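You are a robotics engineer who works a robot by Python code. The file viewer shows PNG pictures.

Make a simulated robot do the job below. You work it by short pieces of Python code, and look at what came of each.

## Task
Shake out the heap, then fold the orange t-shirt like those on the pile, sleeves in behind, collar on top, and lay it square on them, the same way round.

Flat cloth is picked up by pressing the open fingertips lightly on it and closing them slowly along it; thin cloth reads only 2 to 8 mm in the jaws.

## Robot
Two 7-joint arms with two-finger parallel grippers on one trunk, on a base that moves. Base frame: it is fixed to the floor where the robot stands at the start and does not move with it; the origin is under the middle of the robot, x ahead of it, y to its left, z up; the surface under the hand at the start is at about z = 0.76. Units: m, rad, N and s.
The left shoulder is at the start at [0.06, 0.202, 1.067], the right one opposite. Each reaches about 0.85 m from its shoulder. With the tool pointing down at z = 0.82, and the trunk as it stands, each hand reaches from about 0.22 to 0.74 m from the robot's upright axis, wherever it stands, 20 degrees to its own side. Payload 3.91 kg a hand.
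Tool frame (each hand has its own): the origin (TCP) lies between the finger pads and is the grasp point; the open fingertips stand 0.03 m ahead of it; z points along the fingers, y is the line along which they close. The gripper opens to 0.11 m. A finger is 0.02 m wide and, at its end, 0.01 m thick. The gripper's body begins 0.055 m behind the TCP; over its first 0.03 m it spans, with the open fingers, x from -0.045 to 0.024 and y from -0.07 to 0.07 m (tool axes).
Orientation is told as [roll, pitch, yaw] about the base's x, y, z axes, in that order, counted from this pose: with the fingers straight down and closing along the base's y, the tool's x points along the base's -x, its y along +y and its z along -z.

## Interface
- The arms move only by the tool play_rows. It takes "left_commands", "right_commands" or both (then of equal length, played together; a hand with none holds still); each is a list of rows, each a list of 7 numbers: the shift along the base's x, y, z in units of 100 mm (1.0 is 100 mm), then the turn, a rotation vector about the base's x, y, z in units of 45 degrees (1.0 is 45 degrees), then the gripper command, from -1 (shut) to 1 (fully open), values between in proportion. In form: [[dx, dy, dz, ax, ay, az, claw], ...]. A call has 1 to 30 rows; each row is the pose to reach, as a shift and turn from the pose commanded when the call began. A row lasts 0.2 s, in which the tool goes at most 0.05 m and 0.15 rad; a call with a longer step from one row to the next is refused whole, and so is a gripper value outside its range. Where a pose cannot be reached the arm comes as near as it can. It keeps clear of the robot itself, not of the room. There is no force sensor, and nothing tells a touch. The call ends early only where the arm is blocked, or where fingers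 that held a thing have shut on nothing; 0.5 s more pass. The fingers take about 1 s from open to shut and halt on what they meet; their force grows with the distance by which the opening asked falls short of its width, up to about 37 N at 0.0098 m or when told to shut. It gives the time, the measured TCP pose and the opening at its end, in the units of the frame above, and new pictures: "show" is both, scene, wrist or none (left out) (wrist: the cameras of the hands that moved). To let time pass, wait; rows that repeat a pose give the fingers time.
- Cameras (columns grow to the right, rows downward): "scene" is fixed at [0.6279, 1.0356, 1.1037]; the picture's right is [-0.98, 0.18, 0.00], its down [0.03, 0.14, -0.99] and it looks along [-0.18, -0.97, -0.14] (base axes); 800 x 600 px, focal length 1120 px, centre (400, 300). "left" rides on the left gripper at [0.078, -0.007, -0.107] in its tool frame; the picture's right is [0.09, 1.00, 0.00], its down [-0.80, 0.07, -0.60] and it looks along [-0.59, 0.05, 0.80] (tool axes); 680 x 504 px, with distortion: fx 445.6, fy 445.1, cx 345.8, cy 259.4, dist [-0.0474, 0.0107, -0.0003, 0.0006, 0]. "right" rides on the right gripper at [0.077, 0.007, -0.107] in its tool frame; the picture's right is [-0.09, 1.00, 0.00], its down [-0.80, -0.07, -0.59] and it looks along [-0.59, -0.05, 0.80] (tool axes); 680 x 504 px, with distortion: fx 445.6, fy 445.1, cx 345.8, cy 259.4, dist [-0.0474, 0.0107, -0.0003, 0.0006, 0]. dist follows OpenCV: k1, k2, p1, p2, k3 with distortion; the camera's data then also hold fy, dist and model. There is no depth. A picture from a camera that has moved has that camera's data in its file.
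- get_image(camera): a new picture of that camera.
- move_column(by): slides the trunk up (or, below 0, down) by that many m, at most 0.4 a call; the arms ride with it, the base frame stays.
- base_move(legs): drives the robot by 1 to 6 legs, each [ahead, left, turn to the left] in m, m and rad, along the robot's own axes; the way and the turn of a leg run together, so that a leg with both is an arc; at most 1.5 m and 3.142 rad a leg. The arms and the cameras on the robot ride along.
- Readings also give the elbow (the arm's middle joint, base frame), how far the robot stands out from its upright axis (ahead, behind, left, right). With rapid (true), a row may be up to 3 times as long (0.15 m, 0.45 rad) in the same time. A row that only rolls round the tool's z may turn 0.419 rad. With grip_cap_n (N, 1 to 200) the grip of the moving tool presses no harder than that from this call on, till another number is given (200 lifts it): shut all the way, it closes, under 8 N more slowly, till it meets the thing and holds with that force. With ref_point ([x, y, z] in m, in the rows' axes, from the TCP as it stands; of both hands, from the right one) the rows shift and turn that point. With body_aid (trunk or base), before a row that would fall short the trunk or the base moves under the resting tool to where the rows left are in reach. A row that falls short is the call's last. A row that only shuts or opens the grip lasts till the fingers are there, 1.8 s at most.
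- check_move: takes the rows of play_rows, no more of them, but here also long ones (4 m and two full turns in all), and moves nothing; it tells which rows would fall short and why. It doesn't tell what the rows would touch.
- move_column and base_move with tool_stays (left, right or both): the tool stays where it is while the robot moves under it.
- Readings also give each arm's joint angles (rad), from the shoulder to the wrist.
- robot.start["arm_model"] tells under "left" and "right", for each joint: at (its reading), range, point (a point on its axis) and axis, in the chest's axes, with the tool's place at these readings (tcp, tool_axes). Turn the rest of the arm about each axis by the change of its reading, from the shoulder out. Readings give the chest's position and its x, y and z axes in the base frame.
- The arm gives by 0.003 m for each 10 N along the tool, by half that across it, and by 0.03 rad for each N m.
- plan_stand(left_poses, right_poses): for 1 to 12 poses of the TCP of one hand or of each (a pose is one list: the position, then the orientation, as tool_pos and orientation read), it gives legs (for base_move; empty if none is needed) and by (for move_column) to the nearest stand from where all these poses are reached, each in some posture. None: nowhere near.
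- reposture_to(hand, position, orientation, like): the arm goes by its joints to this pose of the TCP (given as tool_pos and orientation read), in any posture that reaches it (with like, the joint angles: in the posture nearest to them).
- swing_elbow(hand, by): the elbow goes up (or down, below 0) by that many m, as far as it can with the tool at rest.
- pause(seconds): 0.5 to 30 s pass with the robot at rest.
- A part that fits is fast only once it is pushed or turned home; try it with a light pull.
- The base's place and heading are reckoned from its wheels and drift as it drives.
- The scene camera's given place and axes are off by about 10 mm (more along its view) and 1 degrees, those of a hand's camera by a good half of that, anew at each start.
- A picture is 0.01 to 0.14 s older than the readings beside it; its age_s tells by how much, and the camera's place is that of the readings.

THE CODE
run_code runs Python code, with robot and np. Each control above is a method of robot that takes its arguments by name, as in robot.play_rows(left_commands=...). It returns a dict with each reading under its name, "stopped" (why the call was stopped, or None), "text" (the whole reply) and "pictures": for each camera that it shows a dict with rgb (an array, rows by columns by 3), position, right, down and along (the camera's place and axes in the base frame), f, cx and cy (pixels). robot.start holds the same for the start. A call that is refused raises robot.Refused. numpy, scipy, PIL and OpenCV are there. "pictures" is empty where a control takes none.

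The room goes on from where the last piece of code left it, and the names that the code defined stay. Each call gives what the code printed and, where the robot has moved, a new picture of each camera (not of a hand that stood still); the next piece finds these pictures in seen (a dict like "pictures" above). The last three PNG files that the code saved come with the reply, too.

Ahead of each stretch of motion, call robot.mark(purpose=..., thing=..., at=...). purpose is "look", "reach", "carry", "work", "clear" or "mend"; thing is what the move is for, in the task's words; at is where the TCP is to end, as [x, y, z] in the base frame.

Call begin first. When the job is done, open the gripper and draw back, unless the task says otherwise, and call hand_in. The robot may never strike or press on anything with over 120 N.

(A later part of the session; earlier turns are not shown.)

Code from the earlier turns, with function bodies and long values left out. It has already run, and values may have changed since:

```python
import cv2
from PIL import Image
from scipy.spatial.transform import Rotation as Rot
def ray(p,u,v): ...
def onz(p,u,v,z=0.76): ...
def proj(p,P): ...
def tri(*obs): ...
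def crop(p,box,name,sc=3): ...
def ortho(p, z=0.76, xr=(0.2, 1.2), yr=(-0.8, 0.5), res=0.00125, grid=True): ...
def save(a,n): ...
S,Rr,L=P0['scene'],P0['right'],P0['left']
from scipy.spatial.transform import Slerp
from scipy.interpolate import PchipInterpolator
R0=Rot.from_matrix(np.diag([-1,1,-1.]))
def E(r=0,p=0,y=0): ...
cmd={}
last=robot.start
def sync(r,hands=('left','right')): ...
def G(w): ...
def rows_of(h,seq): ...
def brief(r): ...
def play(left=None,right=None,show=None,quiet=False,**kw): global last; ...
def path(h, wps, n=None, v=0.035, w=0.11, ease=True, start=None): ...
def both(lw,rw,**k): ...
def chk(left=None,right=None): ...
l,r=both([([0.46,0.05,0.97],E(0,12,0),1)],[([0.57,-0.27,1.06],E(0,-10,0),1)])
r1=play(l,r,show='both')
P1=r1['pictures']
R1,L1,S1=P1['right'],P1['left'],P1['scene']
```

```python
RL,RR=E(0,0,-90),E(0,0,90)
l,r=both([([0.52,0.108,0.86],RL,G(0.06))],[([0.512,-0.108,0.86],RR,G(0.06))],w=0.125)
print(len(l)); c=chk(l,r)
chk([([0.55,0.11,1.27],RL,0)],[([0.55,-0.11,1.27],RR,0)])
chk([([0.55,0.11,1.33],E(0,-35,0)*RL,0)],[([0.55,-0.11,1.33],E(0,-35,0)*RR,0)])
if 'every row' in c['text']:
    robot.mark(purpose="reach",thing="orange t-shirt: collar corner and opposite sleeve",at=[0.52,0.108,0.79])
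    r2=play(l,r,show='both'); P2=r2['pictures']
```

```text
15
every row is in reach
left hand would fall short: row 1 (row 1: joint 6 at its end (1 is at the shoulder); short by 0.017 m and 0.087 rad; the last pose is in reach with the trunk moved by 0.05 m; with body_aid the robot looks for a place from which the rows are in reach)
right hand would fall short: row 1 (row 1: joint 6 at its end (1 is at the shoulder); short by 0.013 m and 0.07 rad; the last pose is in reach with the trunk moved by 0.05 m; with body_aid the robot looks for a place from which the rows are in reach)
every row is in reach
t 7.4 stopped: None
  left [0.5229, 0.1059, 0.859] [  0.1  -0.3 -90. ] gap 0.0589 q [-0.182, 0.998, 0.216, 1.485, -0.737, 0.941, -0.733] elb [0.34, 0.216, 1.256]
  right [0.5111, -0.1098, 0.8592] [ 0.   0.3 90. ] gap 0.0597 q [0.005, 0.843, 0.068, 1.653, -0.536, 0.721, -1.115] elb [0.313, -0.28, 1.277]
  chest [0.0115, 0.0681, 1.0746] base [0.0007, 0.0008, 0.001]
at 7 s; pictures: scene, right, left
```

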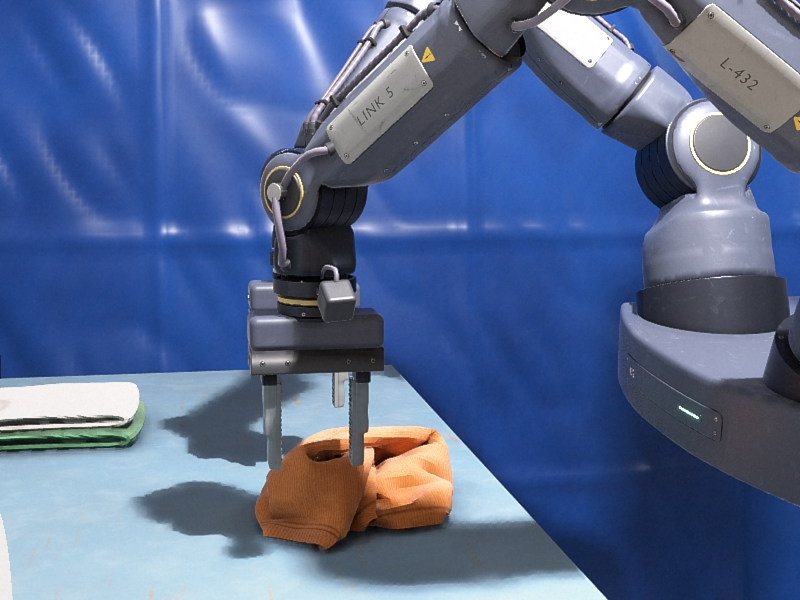

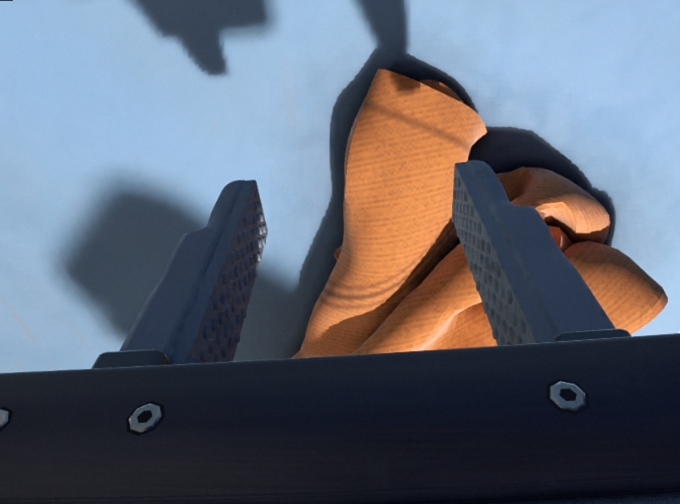

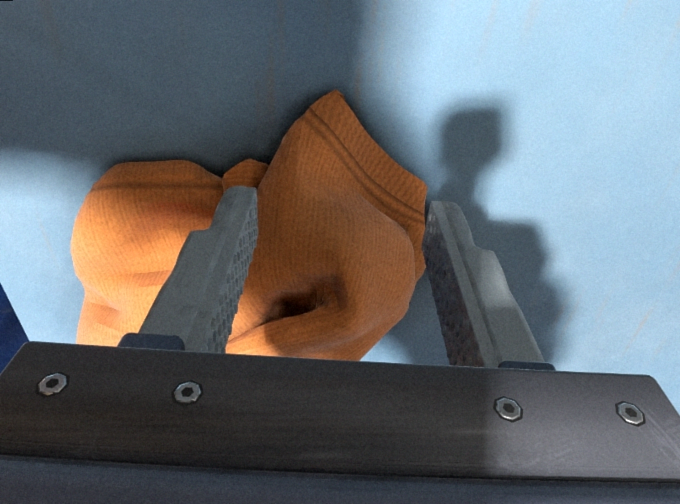

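```python
R2,L2,S2=P2['right'],P2['left'],P2['scene']
print('neck',tri((L,221,79),(L1,436,228),(L2,337,89)))
print('collar far corner',tri((L,175,140),(L2,427,184)))
print('sleeve tip',tri((Rr,422,148),(L1,83,176),(R2,379,69)))
print('sleeve under',tri((Rr,457,96),(R2,487,131)))
print(onz(R2,337,252,0.77),onz(R2,345,180,0.775),onz(R2,330,295,0.775))
def overlay(p,pts,name,col=(0,255,0)):
    im=p['rgb'].copy()
    for q in pts:
        uv=proj(p,q)
        cv2.polylines(im,[np.round(uv).astype(np.int32)],len(uv)>2,col,1)
    if name: save(im,name)
    return im
def foot(c,R,w,z):
    M=(R*R0).as_matrix(); out=[]
    for s in(-1,1):
        out.append([np.r_[(np.array(c)+M@np.array([a,s*b,0.03]))[:2],z] for a,b in((-.01,w/2),(.01,w/2),(.01,w/2+.01),(-.01,w/2+.01))])
    return out
a=overlay(L2,foot([0.522,0.108,0.79],RL,0.06,0.76),None); b=overlay(R2,foot([0.51,-0.105,0.79],RR,0.06,0.765),None)
save(np.hstack([a,b]),'a.png')
print(proj(S2,[[0.5229+0.0345,0.1059,0.829],[0.5229-0.0345,0.1059,0.829]]))
```

```text
neck (array([0.5196, 0.1301, 0.7718]), [0.0028892096389019238, 0.0015257004274192157, 0.0025375324579452116])
collar far corner (array([0.5571, 0.1017, 0.7994]), [0.00034518187449099846, 0.0003451818744910367])
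sleeve tip (array([ 0.497, -0.134,  0.771]), [0.007443316410534175, 0.0037327637875707895, 0.007432127248324449])
sleeve under (array([ 0.4469, -0.1   ,  0.7646]), [0.007675496176804863, 0.007675496176804881])
[ 0.5218 -0.0488  0.77  ] [ 0.5134 -0.0935  0.775 ] [ 0.5283 -0.0229  0.775 ]
[[285.2334 462.6898]
 [365.0848 458.5697]]
at 7 s; pictures: a.png
```

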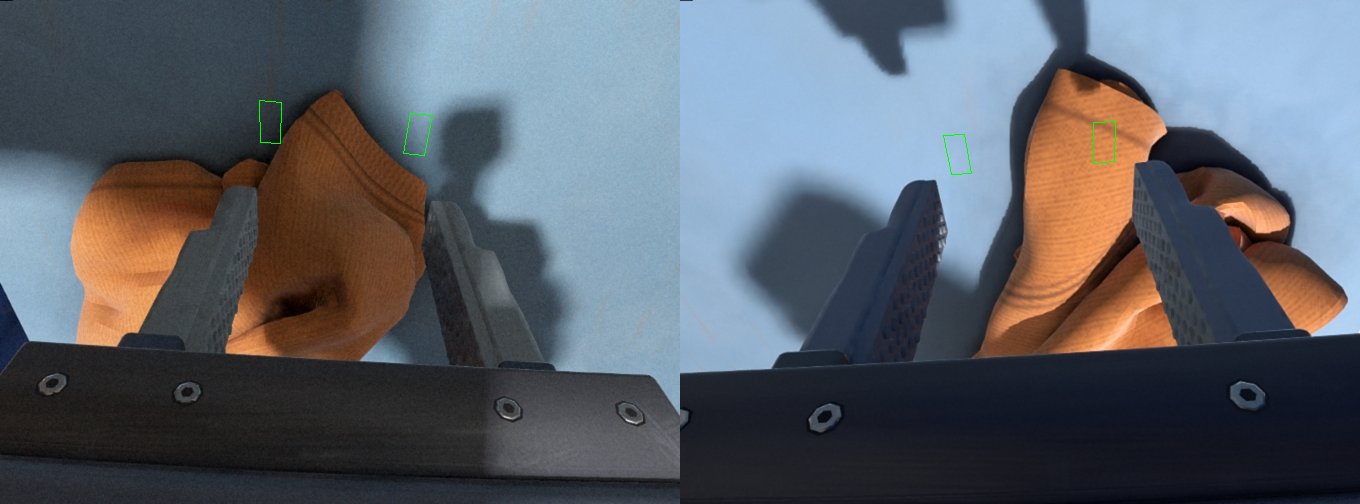

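```python
from scipy.optimize import least_squares
def toolpose(r,h): return np.array(r[h+'_tool_pos']),(Rot.from_euler('xyz',r[h+'_orientation'])*R0).as_matrix()
def tips(r,h):
    p,M=toolpose(r,h);w=r[h+'_finger_gap']
    return [p+M@np.array([a,s*w/2,0.03]) for a in(.01,-.01) for s in(-1,1)]
for r,h in((robot.start,'right'),(r2,'right'),(robot.start,'left'),(r2,'left')):
    print(h,np.round(proj(r['pictures'][h],tips(r,h))).tolist())
def z4(p,c,sc=5,h=45):
    im=Image.fromarray(p['rgb']).crop((c[0]-h,c[1]-h,c[0]+h,c[1]+h)).resize((2*h*4,2*h*4),Image.BICUBIC); return np.array(im)
save(np.vstack([np.hstack([z4(R1,(180,210)),z4(R1,(540,185)),z4(R2,(255,205)),z4(R2,(460,190))]),np.hstack([z4(L1,(180,210)),z4(L1,(500,230)),z4(L2,(250,210)),z4(L2,(430,225))])]),'a.png')
```

```text
right [[187.0, 192.0], [508.0, 166.0], [203.0, 239.0], [501.0, 217.0]]
right [[258.0, 187.0], [433.0, 173.0], [269.0, 235.0], [431.0, 223.0]]
left [[185.0, 168.0], [507.0, 193.0], [192.0, 219.0], [491.0, 241.0]]
left [[261.0, 173.0], [435.0, 187.0], [262.0, 224.0], [424.0, 236.0]]
at 7 s; pictures: a.png
```

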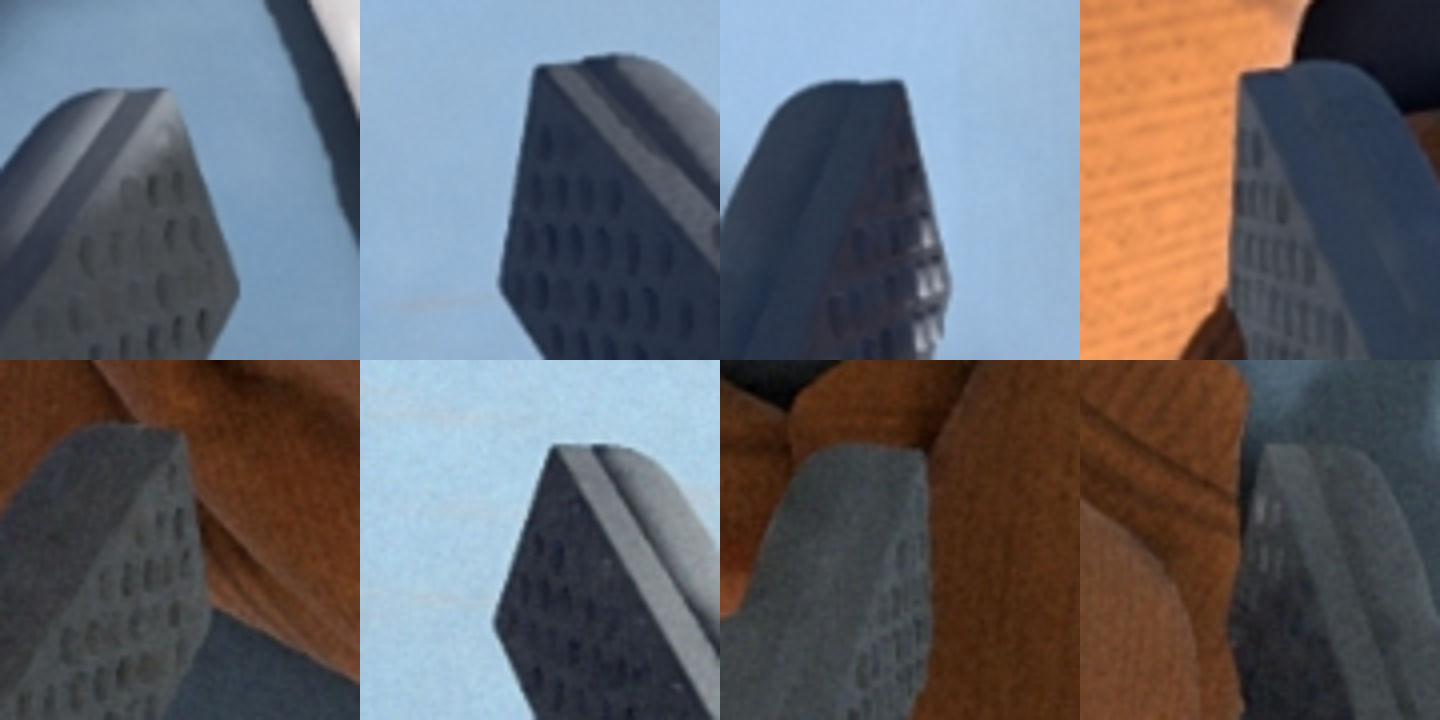

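```python
def corr(p,x):
    A=np.stack([p['right'],p['down'],p['along']],1).astype(float)
    q=dict(p); q['position']=np.array(p['position'])+A@x[:3]
    B=A@Rot.from_rotvec(x[3:6]).as_matrix()
    q['right'],q['down'],q['along']=B[:,0],B[:,1],B[:,2]; return q
known=[]  # cam, pic, point, uv, sigma
for r,h,uvs in((r1,'right',[(176.5,187),(539,156.5),(195,237.5),(529.8,210.8)]),(r2,'right',[(255.8,180.3),(455.3,163.3),(268,230.8),(452,217.5)]),
               (r1,'left',[(180.3,183.3),(503.5,206.3),(187.8,228.8),(488.5,250.5)]),(r2,'left',[(256.3,187.8),(431.5,201.5),(258,235),(422,247.5)])):
    for P,uv in zip(tips(r,h),uvs): known.append((h,r['pictures'][h],P,uv,2.5))
def tp(r,h,v): p,M=toolpose(r,h); return p+M@np.array(v)
known+=[('scene',S,tp(robot.start,'left',[0,0.062,0.03]),(363,343),2),('scene',S,tp(robot.start,'right',[0,0.062,0.03]),(421,195),2),
 ('scene',S1,tp(r1,'left',[0,0.062,0.03]),(399,337),2),('scene',S1,tp(r1,'right',[0,0.062,0.03]),(237,210),2),
 ('scene',S2,tp(r2,'left',[0.01,0.0345,0.03]),(275,469),2),('scene',S2,tp(r2,'left',[0.01,-0.0345,0.03]),(357,465),2)]
lm={'neck':[('left',L,221,79),('left',L1,436,228),('left',L2,337,89),('scene',S,325,549)],
    'sl':[('right',Rr,422,148),('left',L1,83,176),('right',R2,379,69)],
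    'sl2':[('right',Rr,457,96),('right',R2,487,131)],
    'w1':[('right',Rr,342,319),('right',R1,400,139)],'w2':[('right',Rr,206,329),('right',R1,212,157)],
    'g1':[('right',Rr,349,303),('right',R1,408,123)],'g2':[('right',Rr,214,308),('right',R1,224,132)]}
edges=[('left',L,433,0,0),('left',L,383,360,0),('left',L1,597,280,0),('left',L1,669,50,0),('left',L2,0,313,1),('left',L2,28,345,1),('scene',S,393,365,1),('scene',S,607,598,1),
 ('right',Rr,0,260,2),('right',Rr,36,303,2),('right',R1,0,172,2),('right',R1,68,258,2),('scene',S,0,379,2),('scene',S,393,365,2),('right',R1,170,309,3),('right',R1,570,284,3)]
ci={'left':0,'right':1,'scene':2}
ontable=set()
def solve(zt_prior=(0.76,0.005)):
    names=list(lm)
    x0=np.r_[np.zeros(18),0.76,0,0.28,0.33,-0.65,0.96,np.concatenate([tri(*[o[1:] for o in lm[n]])[0] for n in names])]
    def res(x):
        C={c:x[6*i:6*i+6] for c,i in ci.items()}; o=[]
        for c in C:
            k=1 if c=='scene' else 0.6
            o+=list(C[c]/(k*np.array([.01,.01,.02,.0175,.0175,.0175])))
        o.append((x[18]-zt_prior[0])/zt_prior[1])
        for c,p,P,uv,s in known: o+=list((proj(corr(p,C[c]),P)[0]-uv)/s)
        for i,n in enumerate(names):
            X=x[24+3*i:27+3*i]
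            for c,p,u,v in lm[n]: o+=list((proj(corr(p,C[c]),X)[0]-(u,v))/1.5)
            if n in ontable: o.append((X[2]-x[18])/0.0005)
        for c,p,u,v,k in edges:
            X=onz(corr(p,C[c]),u,v,x[18]); a=x[19]; xx,yy=X[0]+a*X[1],X[1]-a*X[0]
            o.append(((yy if k in(0,2) else xx)-x[20+k])/(0.008 if (c=='scene' and k==2) else 0.003))
        return np.array(o)
    s=least_squares(res,x0,loss='soft_l1',f_scale=2); x=s.x
    print('cost',s.cost,len(s.fun),'table',x[18:24])
    for c,i in ci.items(): print(c,x[6*i:6*i+3]*1000,np.degrees(x[6*i+3:6*i+6]))
    for i,n in enumerate(names): print(n,x[24+3*i:27+3*i])
    print(np.round(s.fun,1))
    return {c:x[6*i:6*i+6] for c,i in ci.items()}
CAL=solve()
def cal(pics): return {c:corr(p,CAL[c]) for c,p in pics.items()}
C2=cal(P2)
a=overlay(C2['left'],foot([0.522,0.108,0.79],RL,0.06,0.76),None); b=overlay(C2['right'],foot([0.51,-0.105,0.79],RR,0.06,0.765),None)
save(np.hstack([a,b]),'a.png')
```

```text
cost 17.28850633846762 113 table [ 0.7572  0.0081  0.2754  0.3151 -0.6557  0.9588]
left [ 1.0874 -4.4311  0.1512] [0.0127 0.0632 0.0306]
right [-1.7167  0.0969 17.5033] [ 0.1856 -0.4331 -0.2834]
scene [ 5.1328 -3.1731 -0.5392] [ 0.0493  0.1523 -0.2181]
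neck [0.5185 0.1316 0.7632]
sl [ 0.4993 -0.1345  0.7674]
sl2 [ 0.4537 -0.1033  0.7629]
w1 [ 0.6997 -0.2369  0.7918]
w2 [ 0.7021 -0.4084  0.792 ]
g1 [ 0.6986 -0.2277  0.7668]
g2 [ 0.6928 -0.4004  0.7651]
[ 0.2 -0.7  0.   0.   0.1  0.1 -0.3  0.   1.5  0.3 -0.7 -0.5  0.5 -0.3
 -0.   0.   0.2 -0.2 -0.6  0.2 -1.3  0.2 -0.7  0.1 -0.  -0.1  1.   0.2
 -0.7 -0.6 -0.   0.3  1.  -0.5  1.2  0.1 -1.  -0.1 -0.1 -0.   0.9 -0.5
  0.9  0.3 -0.6 -0.2 -0.6  0.3  0.5 -0.7  0.1 -0.3  0.1  0.1 -0.  -0.6
 -0.5  0.2 -0.3  0.7  0.6  0.1  0.7 -0.6 -1.1 -0.   0.2  0.5 -0.4 -0.1
 -0.3  0.2 -0.2  0.4  2.   0.7 -0.4 -1.  -0.3 -0.1  0.4 -0.3 -0.2  0.2
  0.1  0.4  0.1 -0.3 -0.1  0.2  0.1 -0.1 -0.1  1.1  0.2 -0.8 -0.2  0.
  0.6  0.6 -1.3 -1.5  1.1 -0.3  0.6 -0.7  0.9 -0.5  0.2  0.2 -0.1 -0.2
  0.2]
at 7 s; pictures: a.png
```

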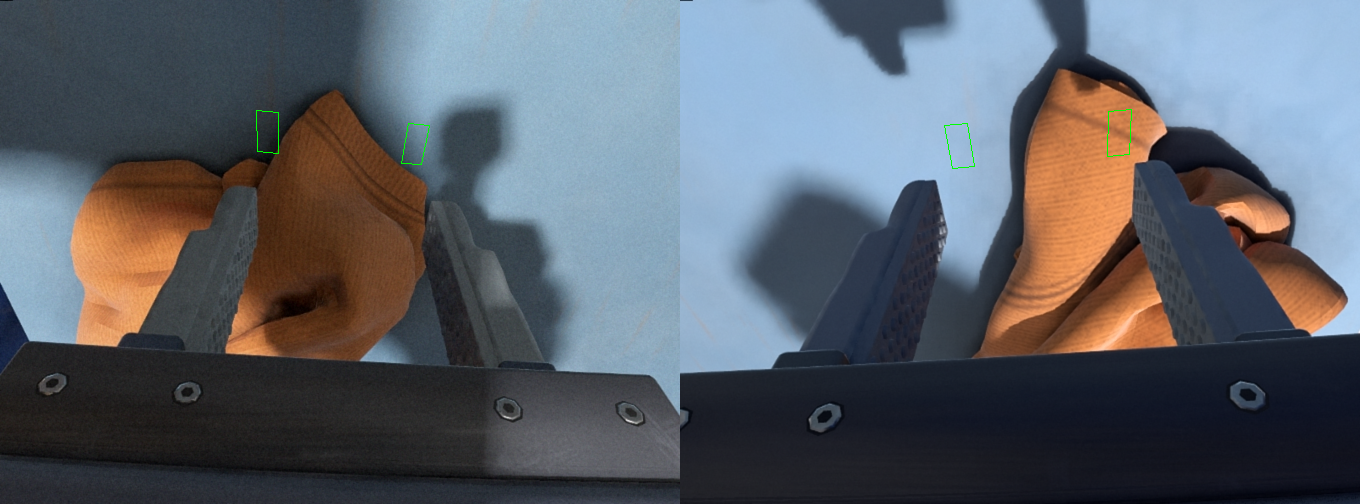

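```python
robot.mark(purpose="reach",thing="orange t-shirt: collar corner and opposite sleeve",at=[0.521,0.108,0.787])
l,r=both([([0.521,0.108,0.80],),([0.521,0.108,0.787],)],[([0.508,-0.103,0.80],),([0.508,-0.103,0.787],)],v=0.02)
r3=play(l,r,show='both')
```

```text
t 8.8 stopped: None
  left [0.5219, 0.1081, 0.7899] [  0.3  -0.1 -89.9] gap 0.0589 q [-0.168, 1.134, 0.145, 1.468, -0.787, 0.805, -0.705] elb [0.362, 0.203, 1.219]
  right [0.508, -0.1039, 0.7943] [ 0.4  0.2 90.1] gap 0.0597 q [0.012, 1.004, 0.033, 1.618, -0.586, 0.6, -1.068] elb [0.345, -0.267, 1.237]
  chest [0.0101, 0.0682, 1.0754] base [0.0006, 0.0008, 0.001]
at 9 s; pictures: scene, right, left
```

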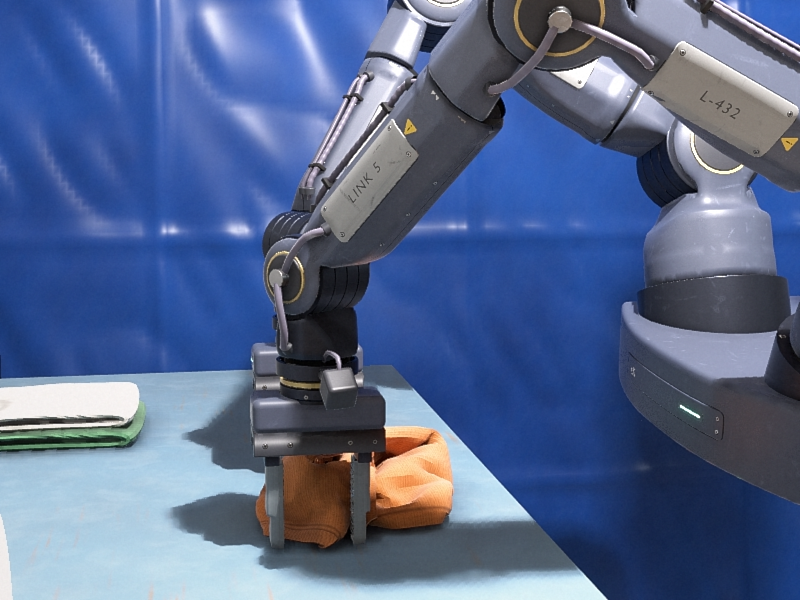

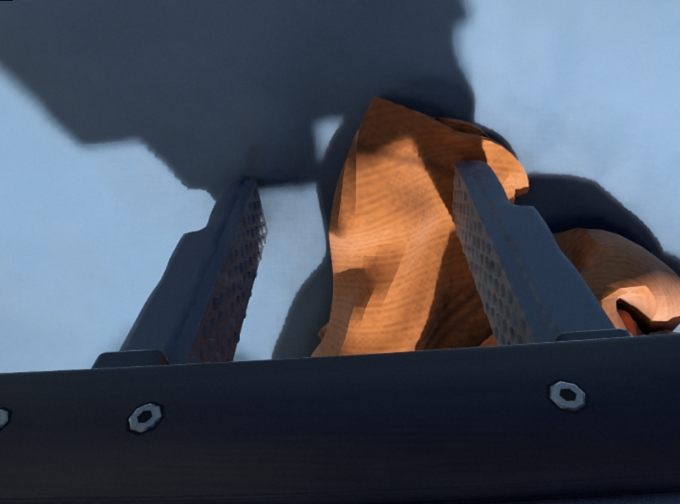

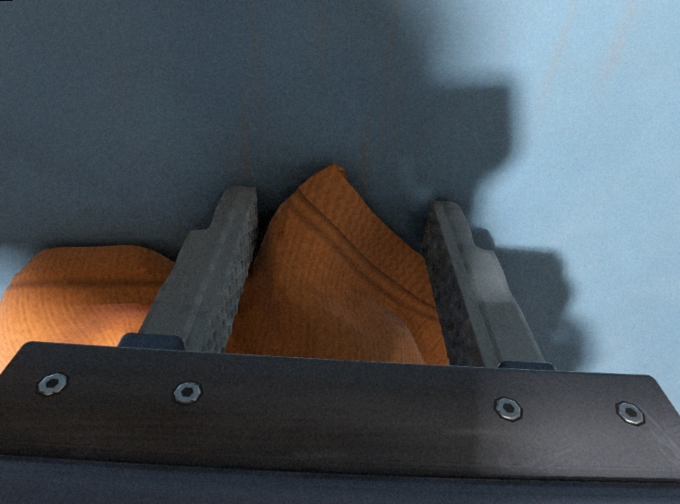

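```python
def close_rows(h,z,n=7):
    c=cmd[h]; p=c['p'].copy(); p[2]=z
    return [(p,c['R'],c['g']+(-1-c['g'])*(i+1)/n) for i in range(n)]+[(p,c['R'],-1)]
robot.mark(purpose="reach",thing="orange t-shirt: pinch collar corner and sleeve",at=[0.521,0.108,0.79])
r4=play(close_rows('left',0.7897),close_rows('right',0.792),show='both')
```

```text
t 27.0 stopped: None
  left [0.5207, 0.1073, 0.7898] [  0.4  -0.1 -89.6] gap 0.0042 q [-0.173, 1.131, 0.141, 1.475, -0.787, 0.799, -0.695] elb [0.361, 0.202, 1.22]
  right [0.5072, -0.1041, 0.7949] [ 0.3  0.3 90.4] gap 0.0087 q [0.009, 0.998, 0.031, 1.627, -0.59, 0.597, -1.066] elb [0.344, -0.266, 1.238]
  chest [0.0106, 0.0682, 1.0747] base [0.0007, 0.0008, 0.001]
at 27 s; pictures: scene, right, left
```

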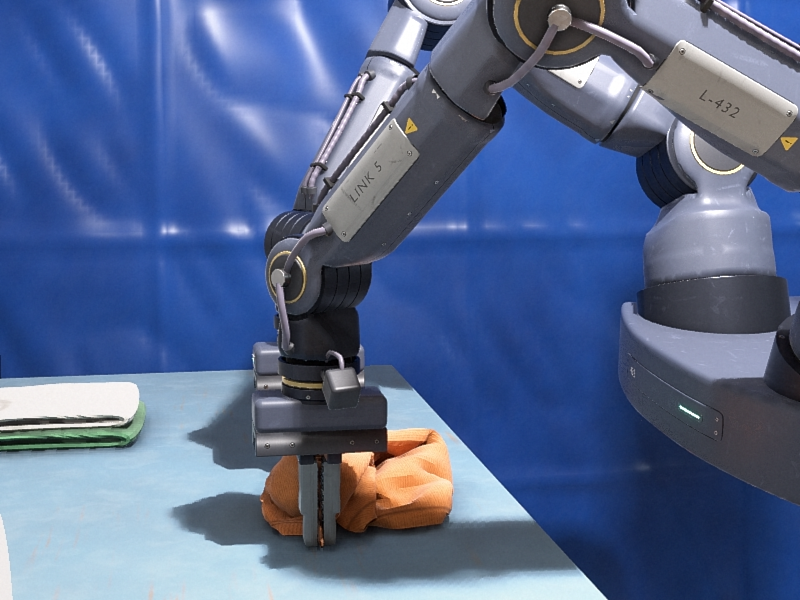

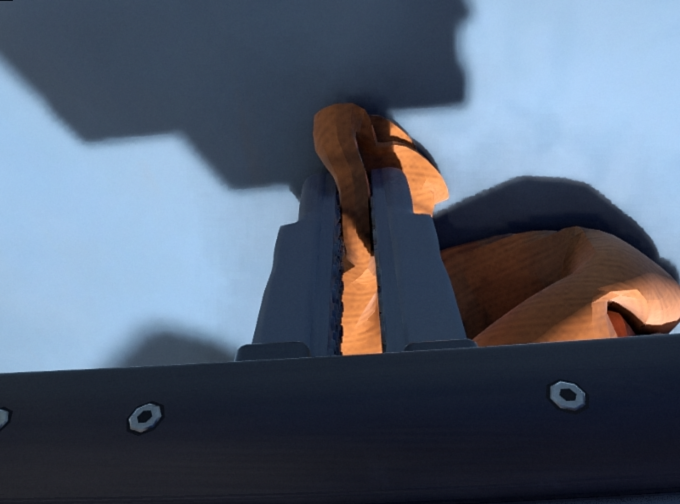

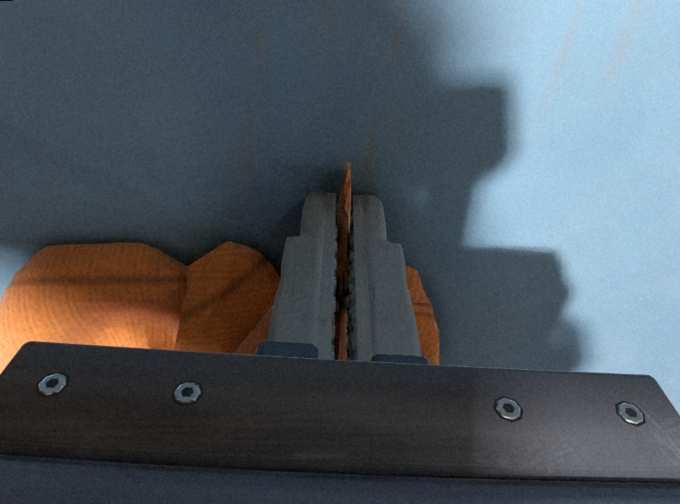

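```python
T=lambda a:E(0,-a,0)
robot.mark(purpose="work",thing="orange t-shirt: lift the heap to shake it out",at=[0.55,0.105,1.29])
l,r=both([([0.522,0.106,0.9],),([0.55,0.105,1.29],T(25)*RL)],[([0.512,-0.103,0.9],),([0.55,-0.105,1.29],T(25)*RR)],v=0.035)
c=chk(l,r)
if 'every row' in c['text']: r5=play(l,r,show='both')
```

```text
every row is in reach
t 31.6 stopped: None
  left [0.549, 0.1037, 1.29] [ 25.3  -0.6 -90.2] gap 0.0042 q [-0.511, 0.616, 0.38, 0.853, -0.812, 1.628, -0.927] elb [0.23, 0.206, 1.359]
  right [0.5498, -0.1057, 1.2896] [-24.3   0.4  90.1] gap 0.0046 q [-0.236, 0.321, 0.157, 1.096, -0.464, 1.414, -1.262] elb [0.164, -0.288, 1.377]
  chest [0.0109, 0.0681, 1.0748] base [0.0007, 0.0008, 0.001]
at 32 s; pictures: scene, right, left
```

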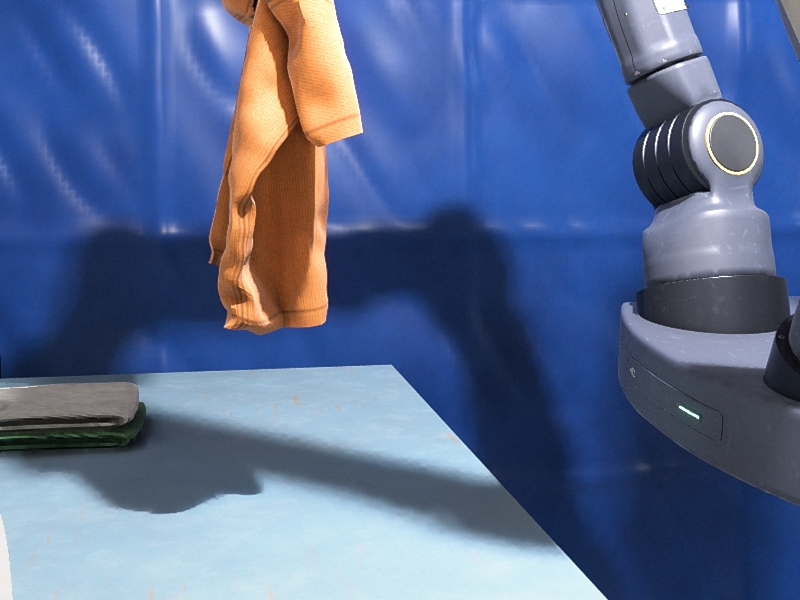

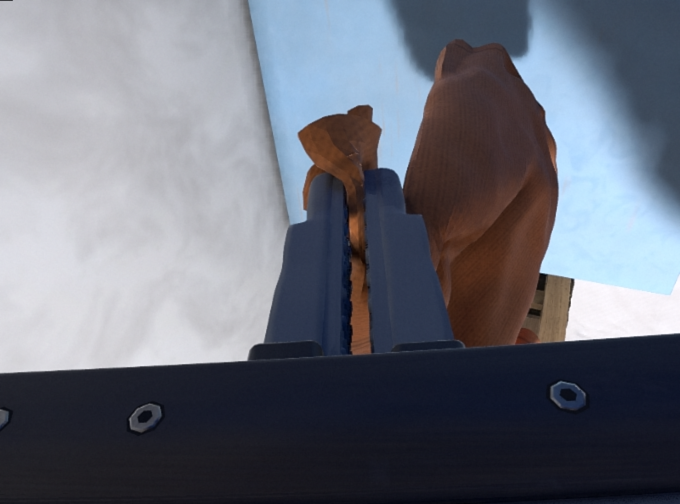

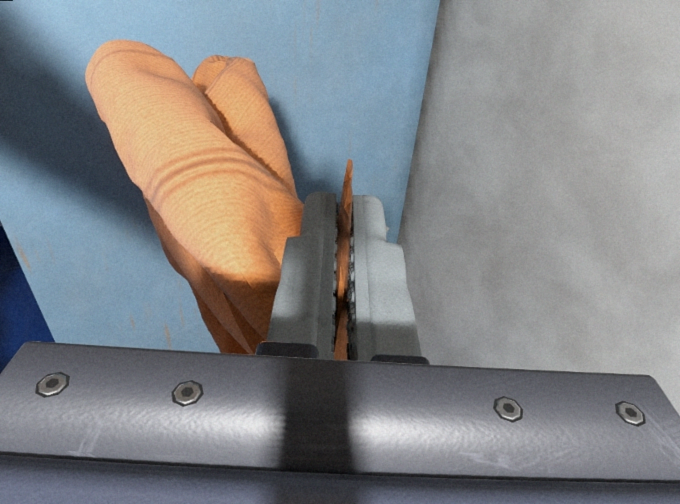

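```python
def pair(x,z,yl,yr,a,g=-1): return ([x,yl,z],T(a)*RL,g),([x,yr,z],T(a)*RR,g)
seq=[pair(0.555,1.28,0.105,-0.115,27),pair(0.56,1.27,0.105,-0.128,30)]
for k in range(3): seq+=[pair(0.61,1.30,0.105,-0.128,36),pair(0.53,1.19,0.105,-0.128,24)]
seq+=[pair(0.58,1.24,0.105,-0.128,30),pair(0.58,1.24,0.105,-0.128,30)]
l=[s[0] for s in seq]; r=[s[1] for s in seq]
c=chk(l,r)
if 'every row' in c['text']:
    robot.mark(purpose="work",thing="orange t-shirt: shake it out",at=[0.58,0.105,1.24])
    r6=play(l,r,show='both',rapid=True)
```

```text
every row is in reach
t 37.6 stopped: None
  left [0.579, 0.1039, 1.2395] [ 30.1  -0.3 -90.1] gap 0.0042 q [-0.431, 0.606, 0.379, 1.044, -0.864, 1.398, -0.855] elb [0.235, 0.221, 1.355]
  right [0.5792, -0.1296, 1.2391] [-29.7   0.2  90.2] gap 0.0046 q [-0.14, 0.312, 0.141, 1.267, -0.468, 1.134, -1.283] elb [0.163, -0.298, 1.374]
  chest [0.0111, 0.068, 1.0745] base [0.0006, 0.0008, 0.001]
at 38 s; pictures: scene, right, left
```

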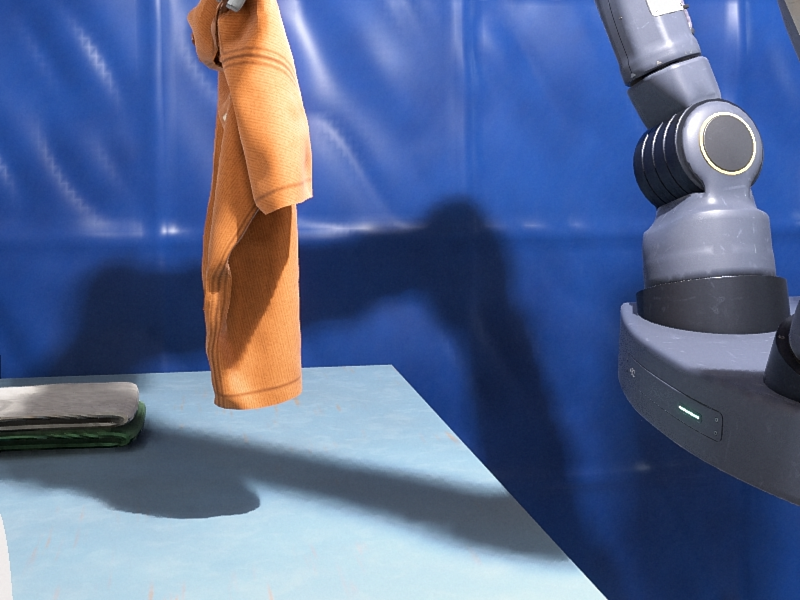

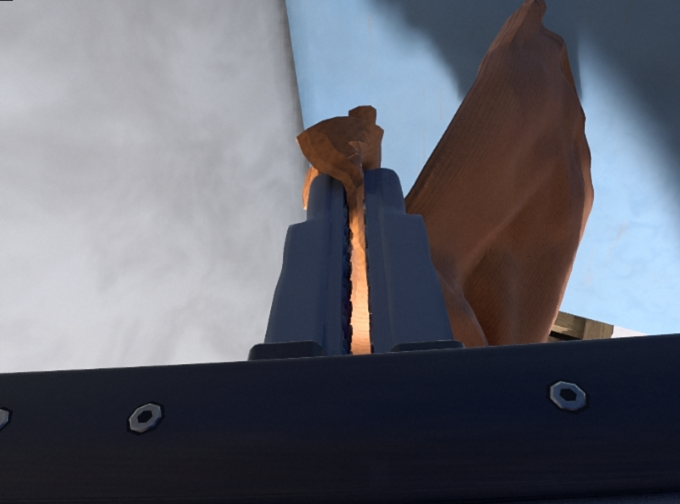

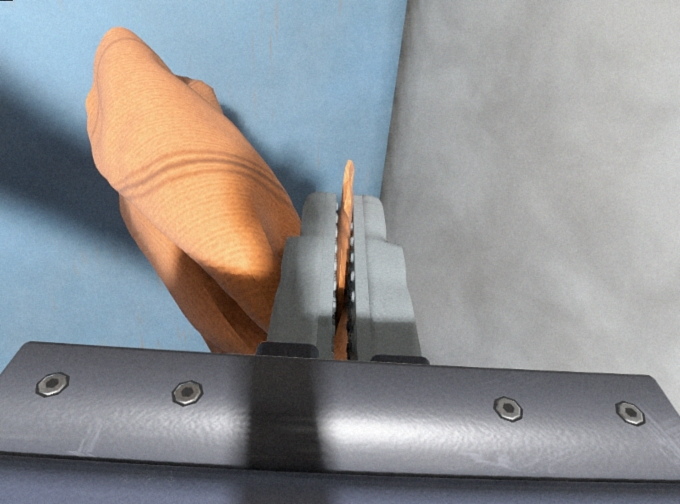

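```python
W=[pair(0.72,1.17,0.085,-0.148,35),pair(0.70,1.10,0.085,-0.148,35),pair(0.56,0.93,0.085,-0.148,32),pair(0.43,0.82,0.085,-0.148,26),pair(0.385,0.80,0.085,-0.148,22)]
l,r=both([w[0] for w in W],[w[1] for w in W],v=0.035)
print(len(l)); c=chk(l,r)
if 'every row' in c['text']:
    robot.mark(purpose="work",thing="orange t-shirt: spread it on the table",at=[0.385,0.085,0.80])
    r7=play(l,r,show='both')
```

```text
23
every row is in reach
t 46.1 stopped: None
  left [0.3843, 0.0849, 0.7993] [ 22.4  -0.7 -90. ] gap 0.0042 q [-0.456, 1.031, 0.08, 2.164, -1.937, 0.642, 0.789] elb [0.321, 0.142, 1.274]
  right [0.3842, -0.1487, 0.7987] [-21.6   0.2  89.9] gap 0.0042 q [-0.668, 1.229, -0.923, 2.332, -0.733, -0.707, -0.565] elb [0.31, -0.055, 1.241]
  chest [0.0109, 0.0683, 1.0747] base [0.0007, 0.0008, 0.001]
at 46 s; pictures: scene, right, left
```

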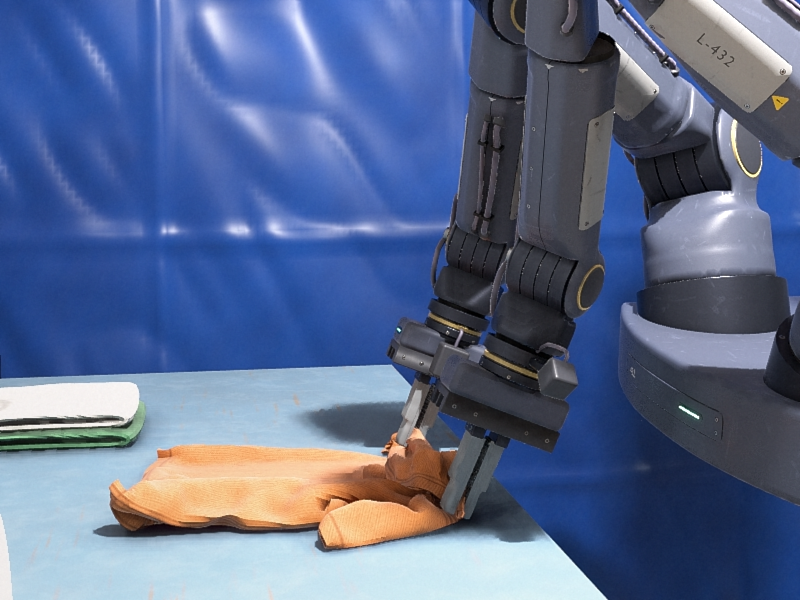

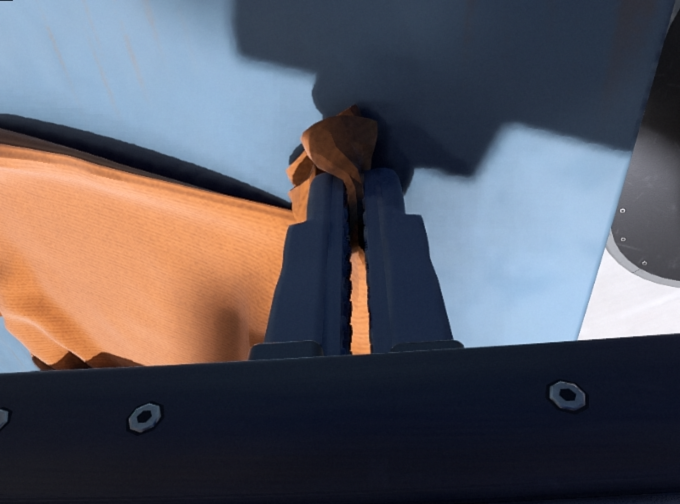

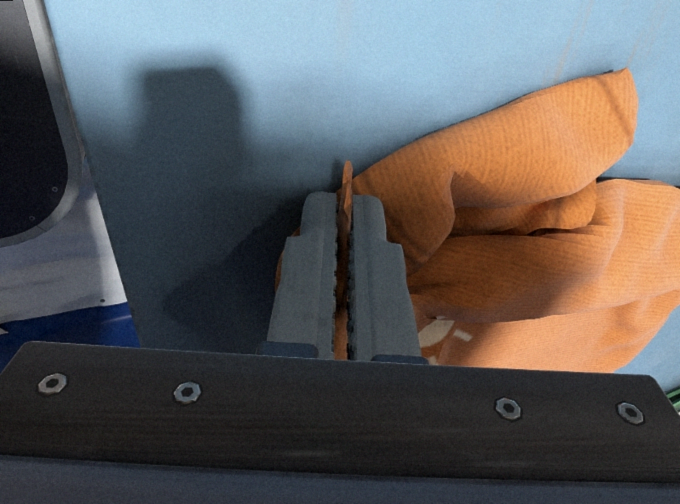

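```python
robot.mark(purpose="clear",thing="orange t-shirt: let go and rise",at=[0.52,0.17,1.03])
l0=[([0.385,0.085,0.80],T(22)*RL,G(0.04))]; r0=[([0.385,-0.148,0.80],T(22)*RR,G(0.04))]
play(l0,r0,quiet=True)
l,r=both([([0.385,0.09,0.87],T(12)*RL,G(0.06)),([0.52,0.17,1.03],RL,1)],[([0.385,-0.152,0.87],T(12)*RR,G(0.06)),([0.52,-0.21,1.03],RR,1)])
c=chk(l,r)
if 'every row' in c['text']:
    r8=play(l,r,show='both'); C8=cal(r8['pictures'])
    save(np.hstack([ortho(C8[h],z=0.77,xr=(0.28,0.85),yr=(-0.3,0.3),res=0.0008) for h in('left','right')]),'a.png')
```

```text
every row is in reach
t 49.7 stopped: None
  left [0.5183, 0.1689, 1.0298] [  0.2  -0.3 -90.2] gap 0.1098 q [-0.129, 0.654, 0.342, 1.438, -0.607, 1.306, -0.923] elb [0.264, 0.269, 1.328]
  right [0.5197, -0.2106, 1.0289] [ 0.5  0.  90.2] gap 0.1098 q [0.117, 0.511, 0.07, 1.48, -0.351, 1.157, -1.489] elb [0.224, -0.32, 1.337]
  chest [0.0111, 0.068, 1.0743] base [0.0006, 0.0008, 0.001]
at 50 s; pictures: scene, right, left, a.png
```

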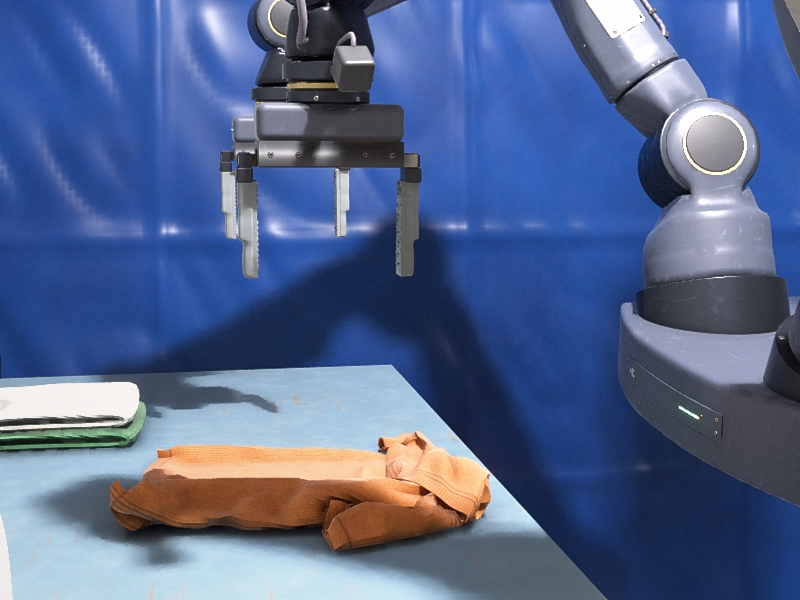

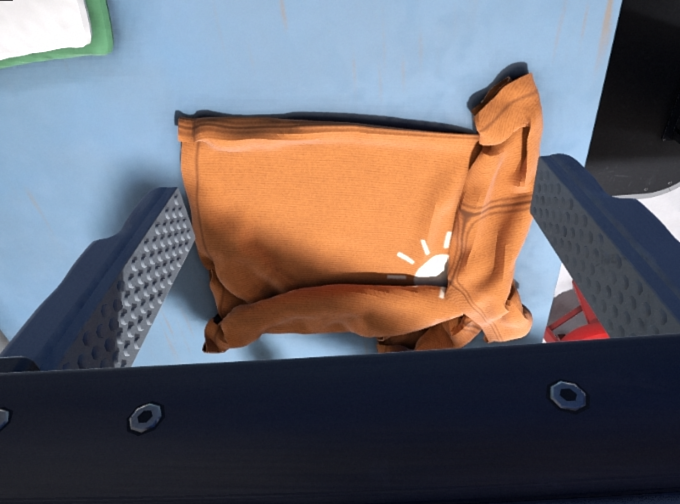

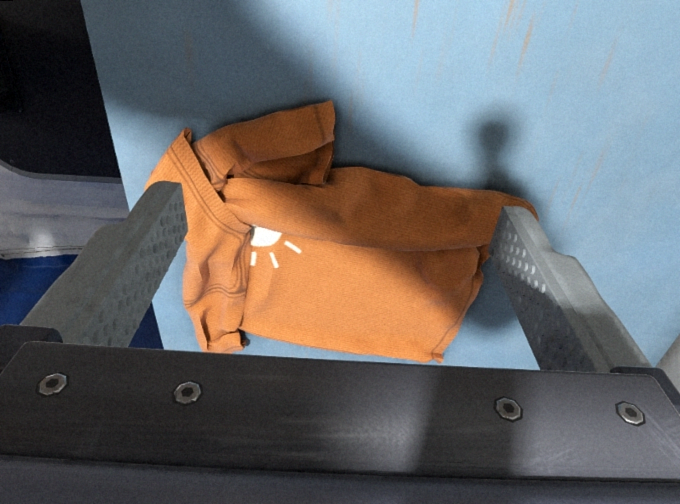

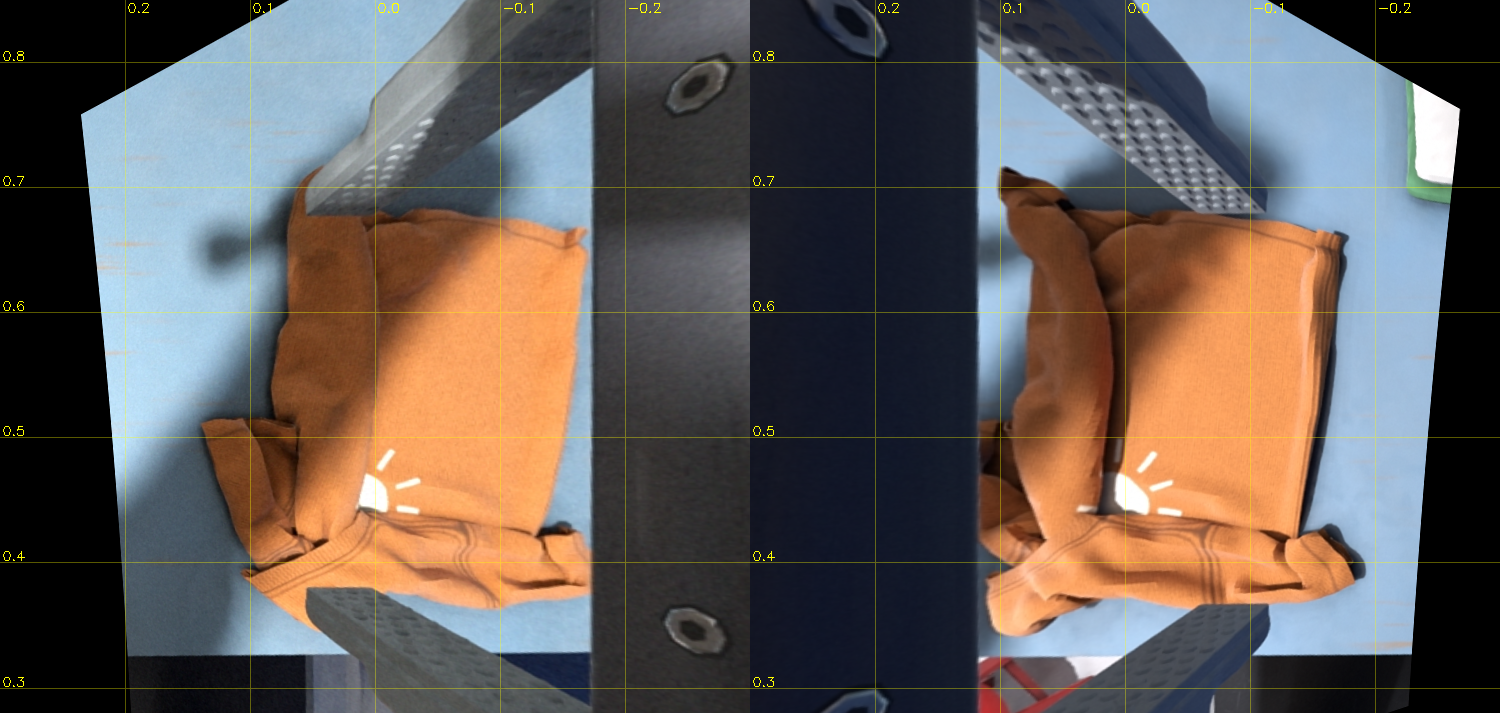

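```python
crop(C8['right'],(400,50,580,360),'a.png',4)
crop(C8['left'],(130,90,350,370),'b.png',4)
crop(C8['scene'],(300,410,510,560),'c.png',6)
A,B=C8['left'],C8['right']
print('hem corner R',tri((A,443,362),(B,176,124)))
print('sun ray tip',tri((A,300,252),(B,398,253)),tri((A,277,267),(B,423,240)),tri((A,252,265),(B,448,232)))
print('neck A',tri((A,186,130),(B,490,341)))
print('sleeve L cuff',tri((A,332,101),(C8['scene'],333,549)))
```

```text
hem corner R (array([ 0.6673, -0.1672,  0.7695]), [0.002614509380916628, 0.0026145093809168585])
sun ray tip (array([ 0.4884, -0.0189,  0.7634]), [0.0012206066516619175, 0.0012206066516619626]) (array([ 0.4651, -0.0361,  0.7688]), [0.0015507252639146026, 0.0015507252639146557]) (array([ 0.4395, -0.0396,  0.7635]), [0.0004630708443486947, 0.0004630708443486155])
neck A (array([0.3889, 0.1056, 0.7725]), [0.0029280734438279507, 0.0029280734438278675])
sleeve L cuff (array([0.5122, 0.137 , 0.7644]), [9.887508498005846e-05, 9.88750849800429e-05])
at 50 s; pictures: a.png, b.png, c.png
```

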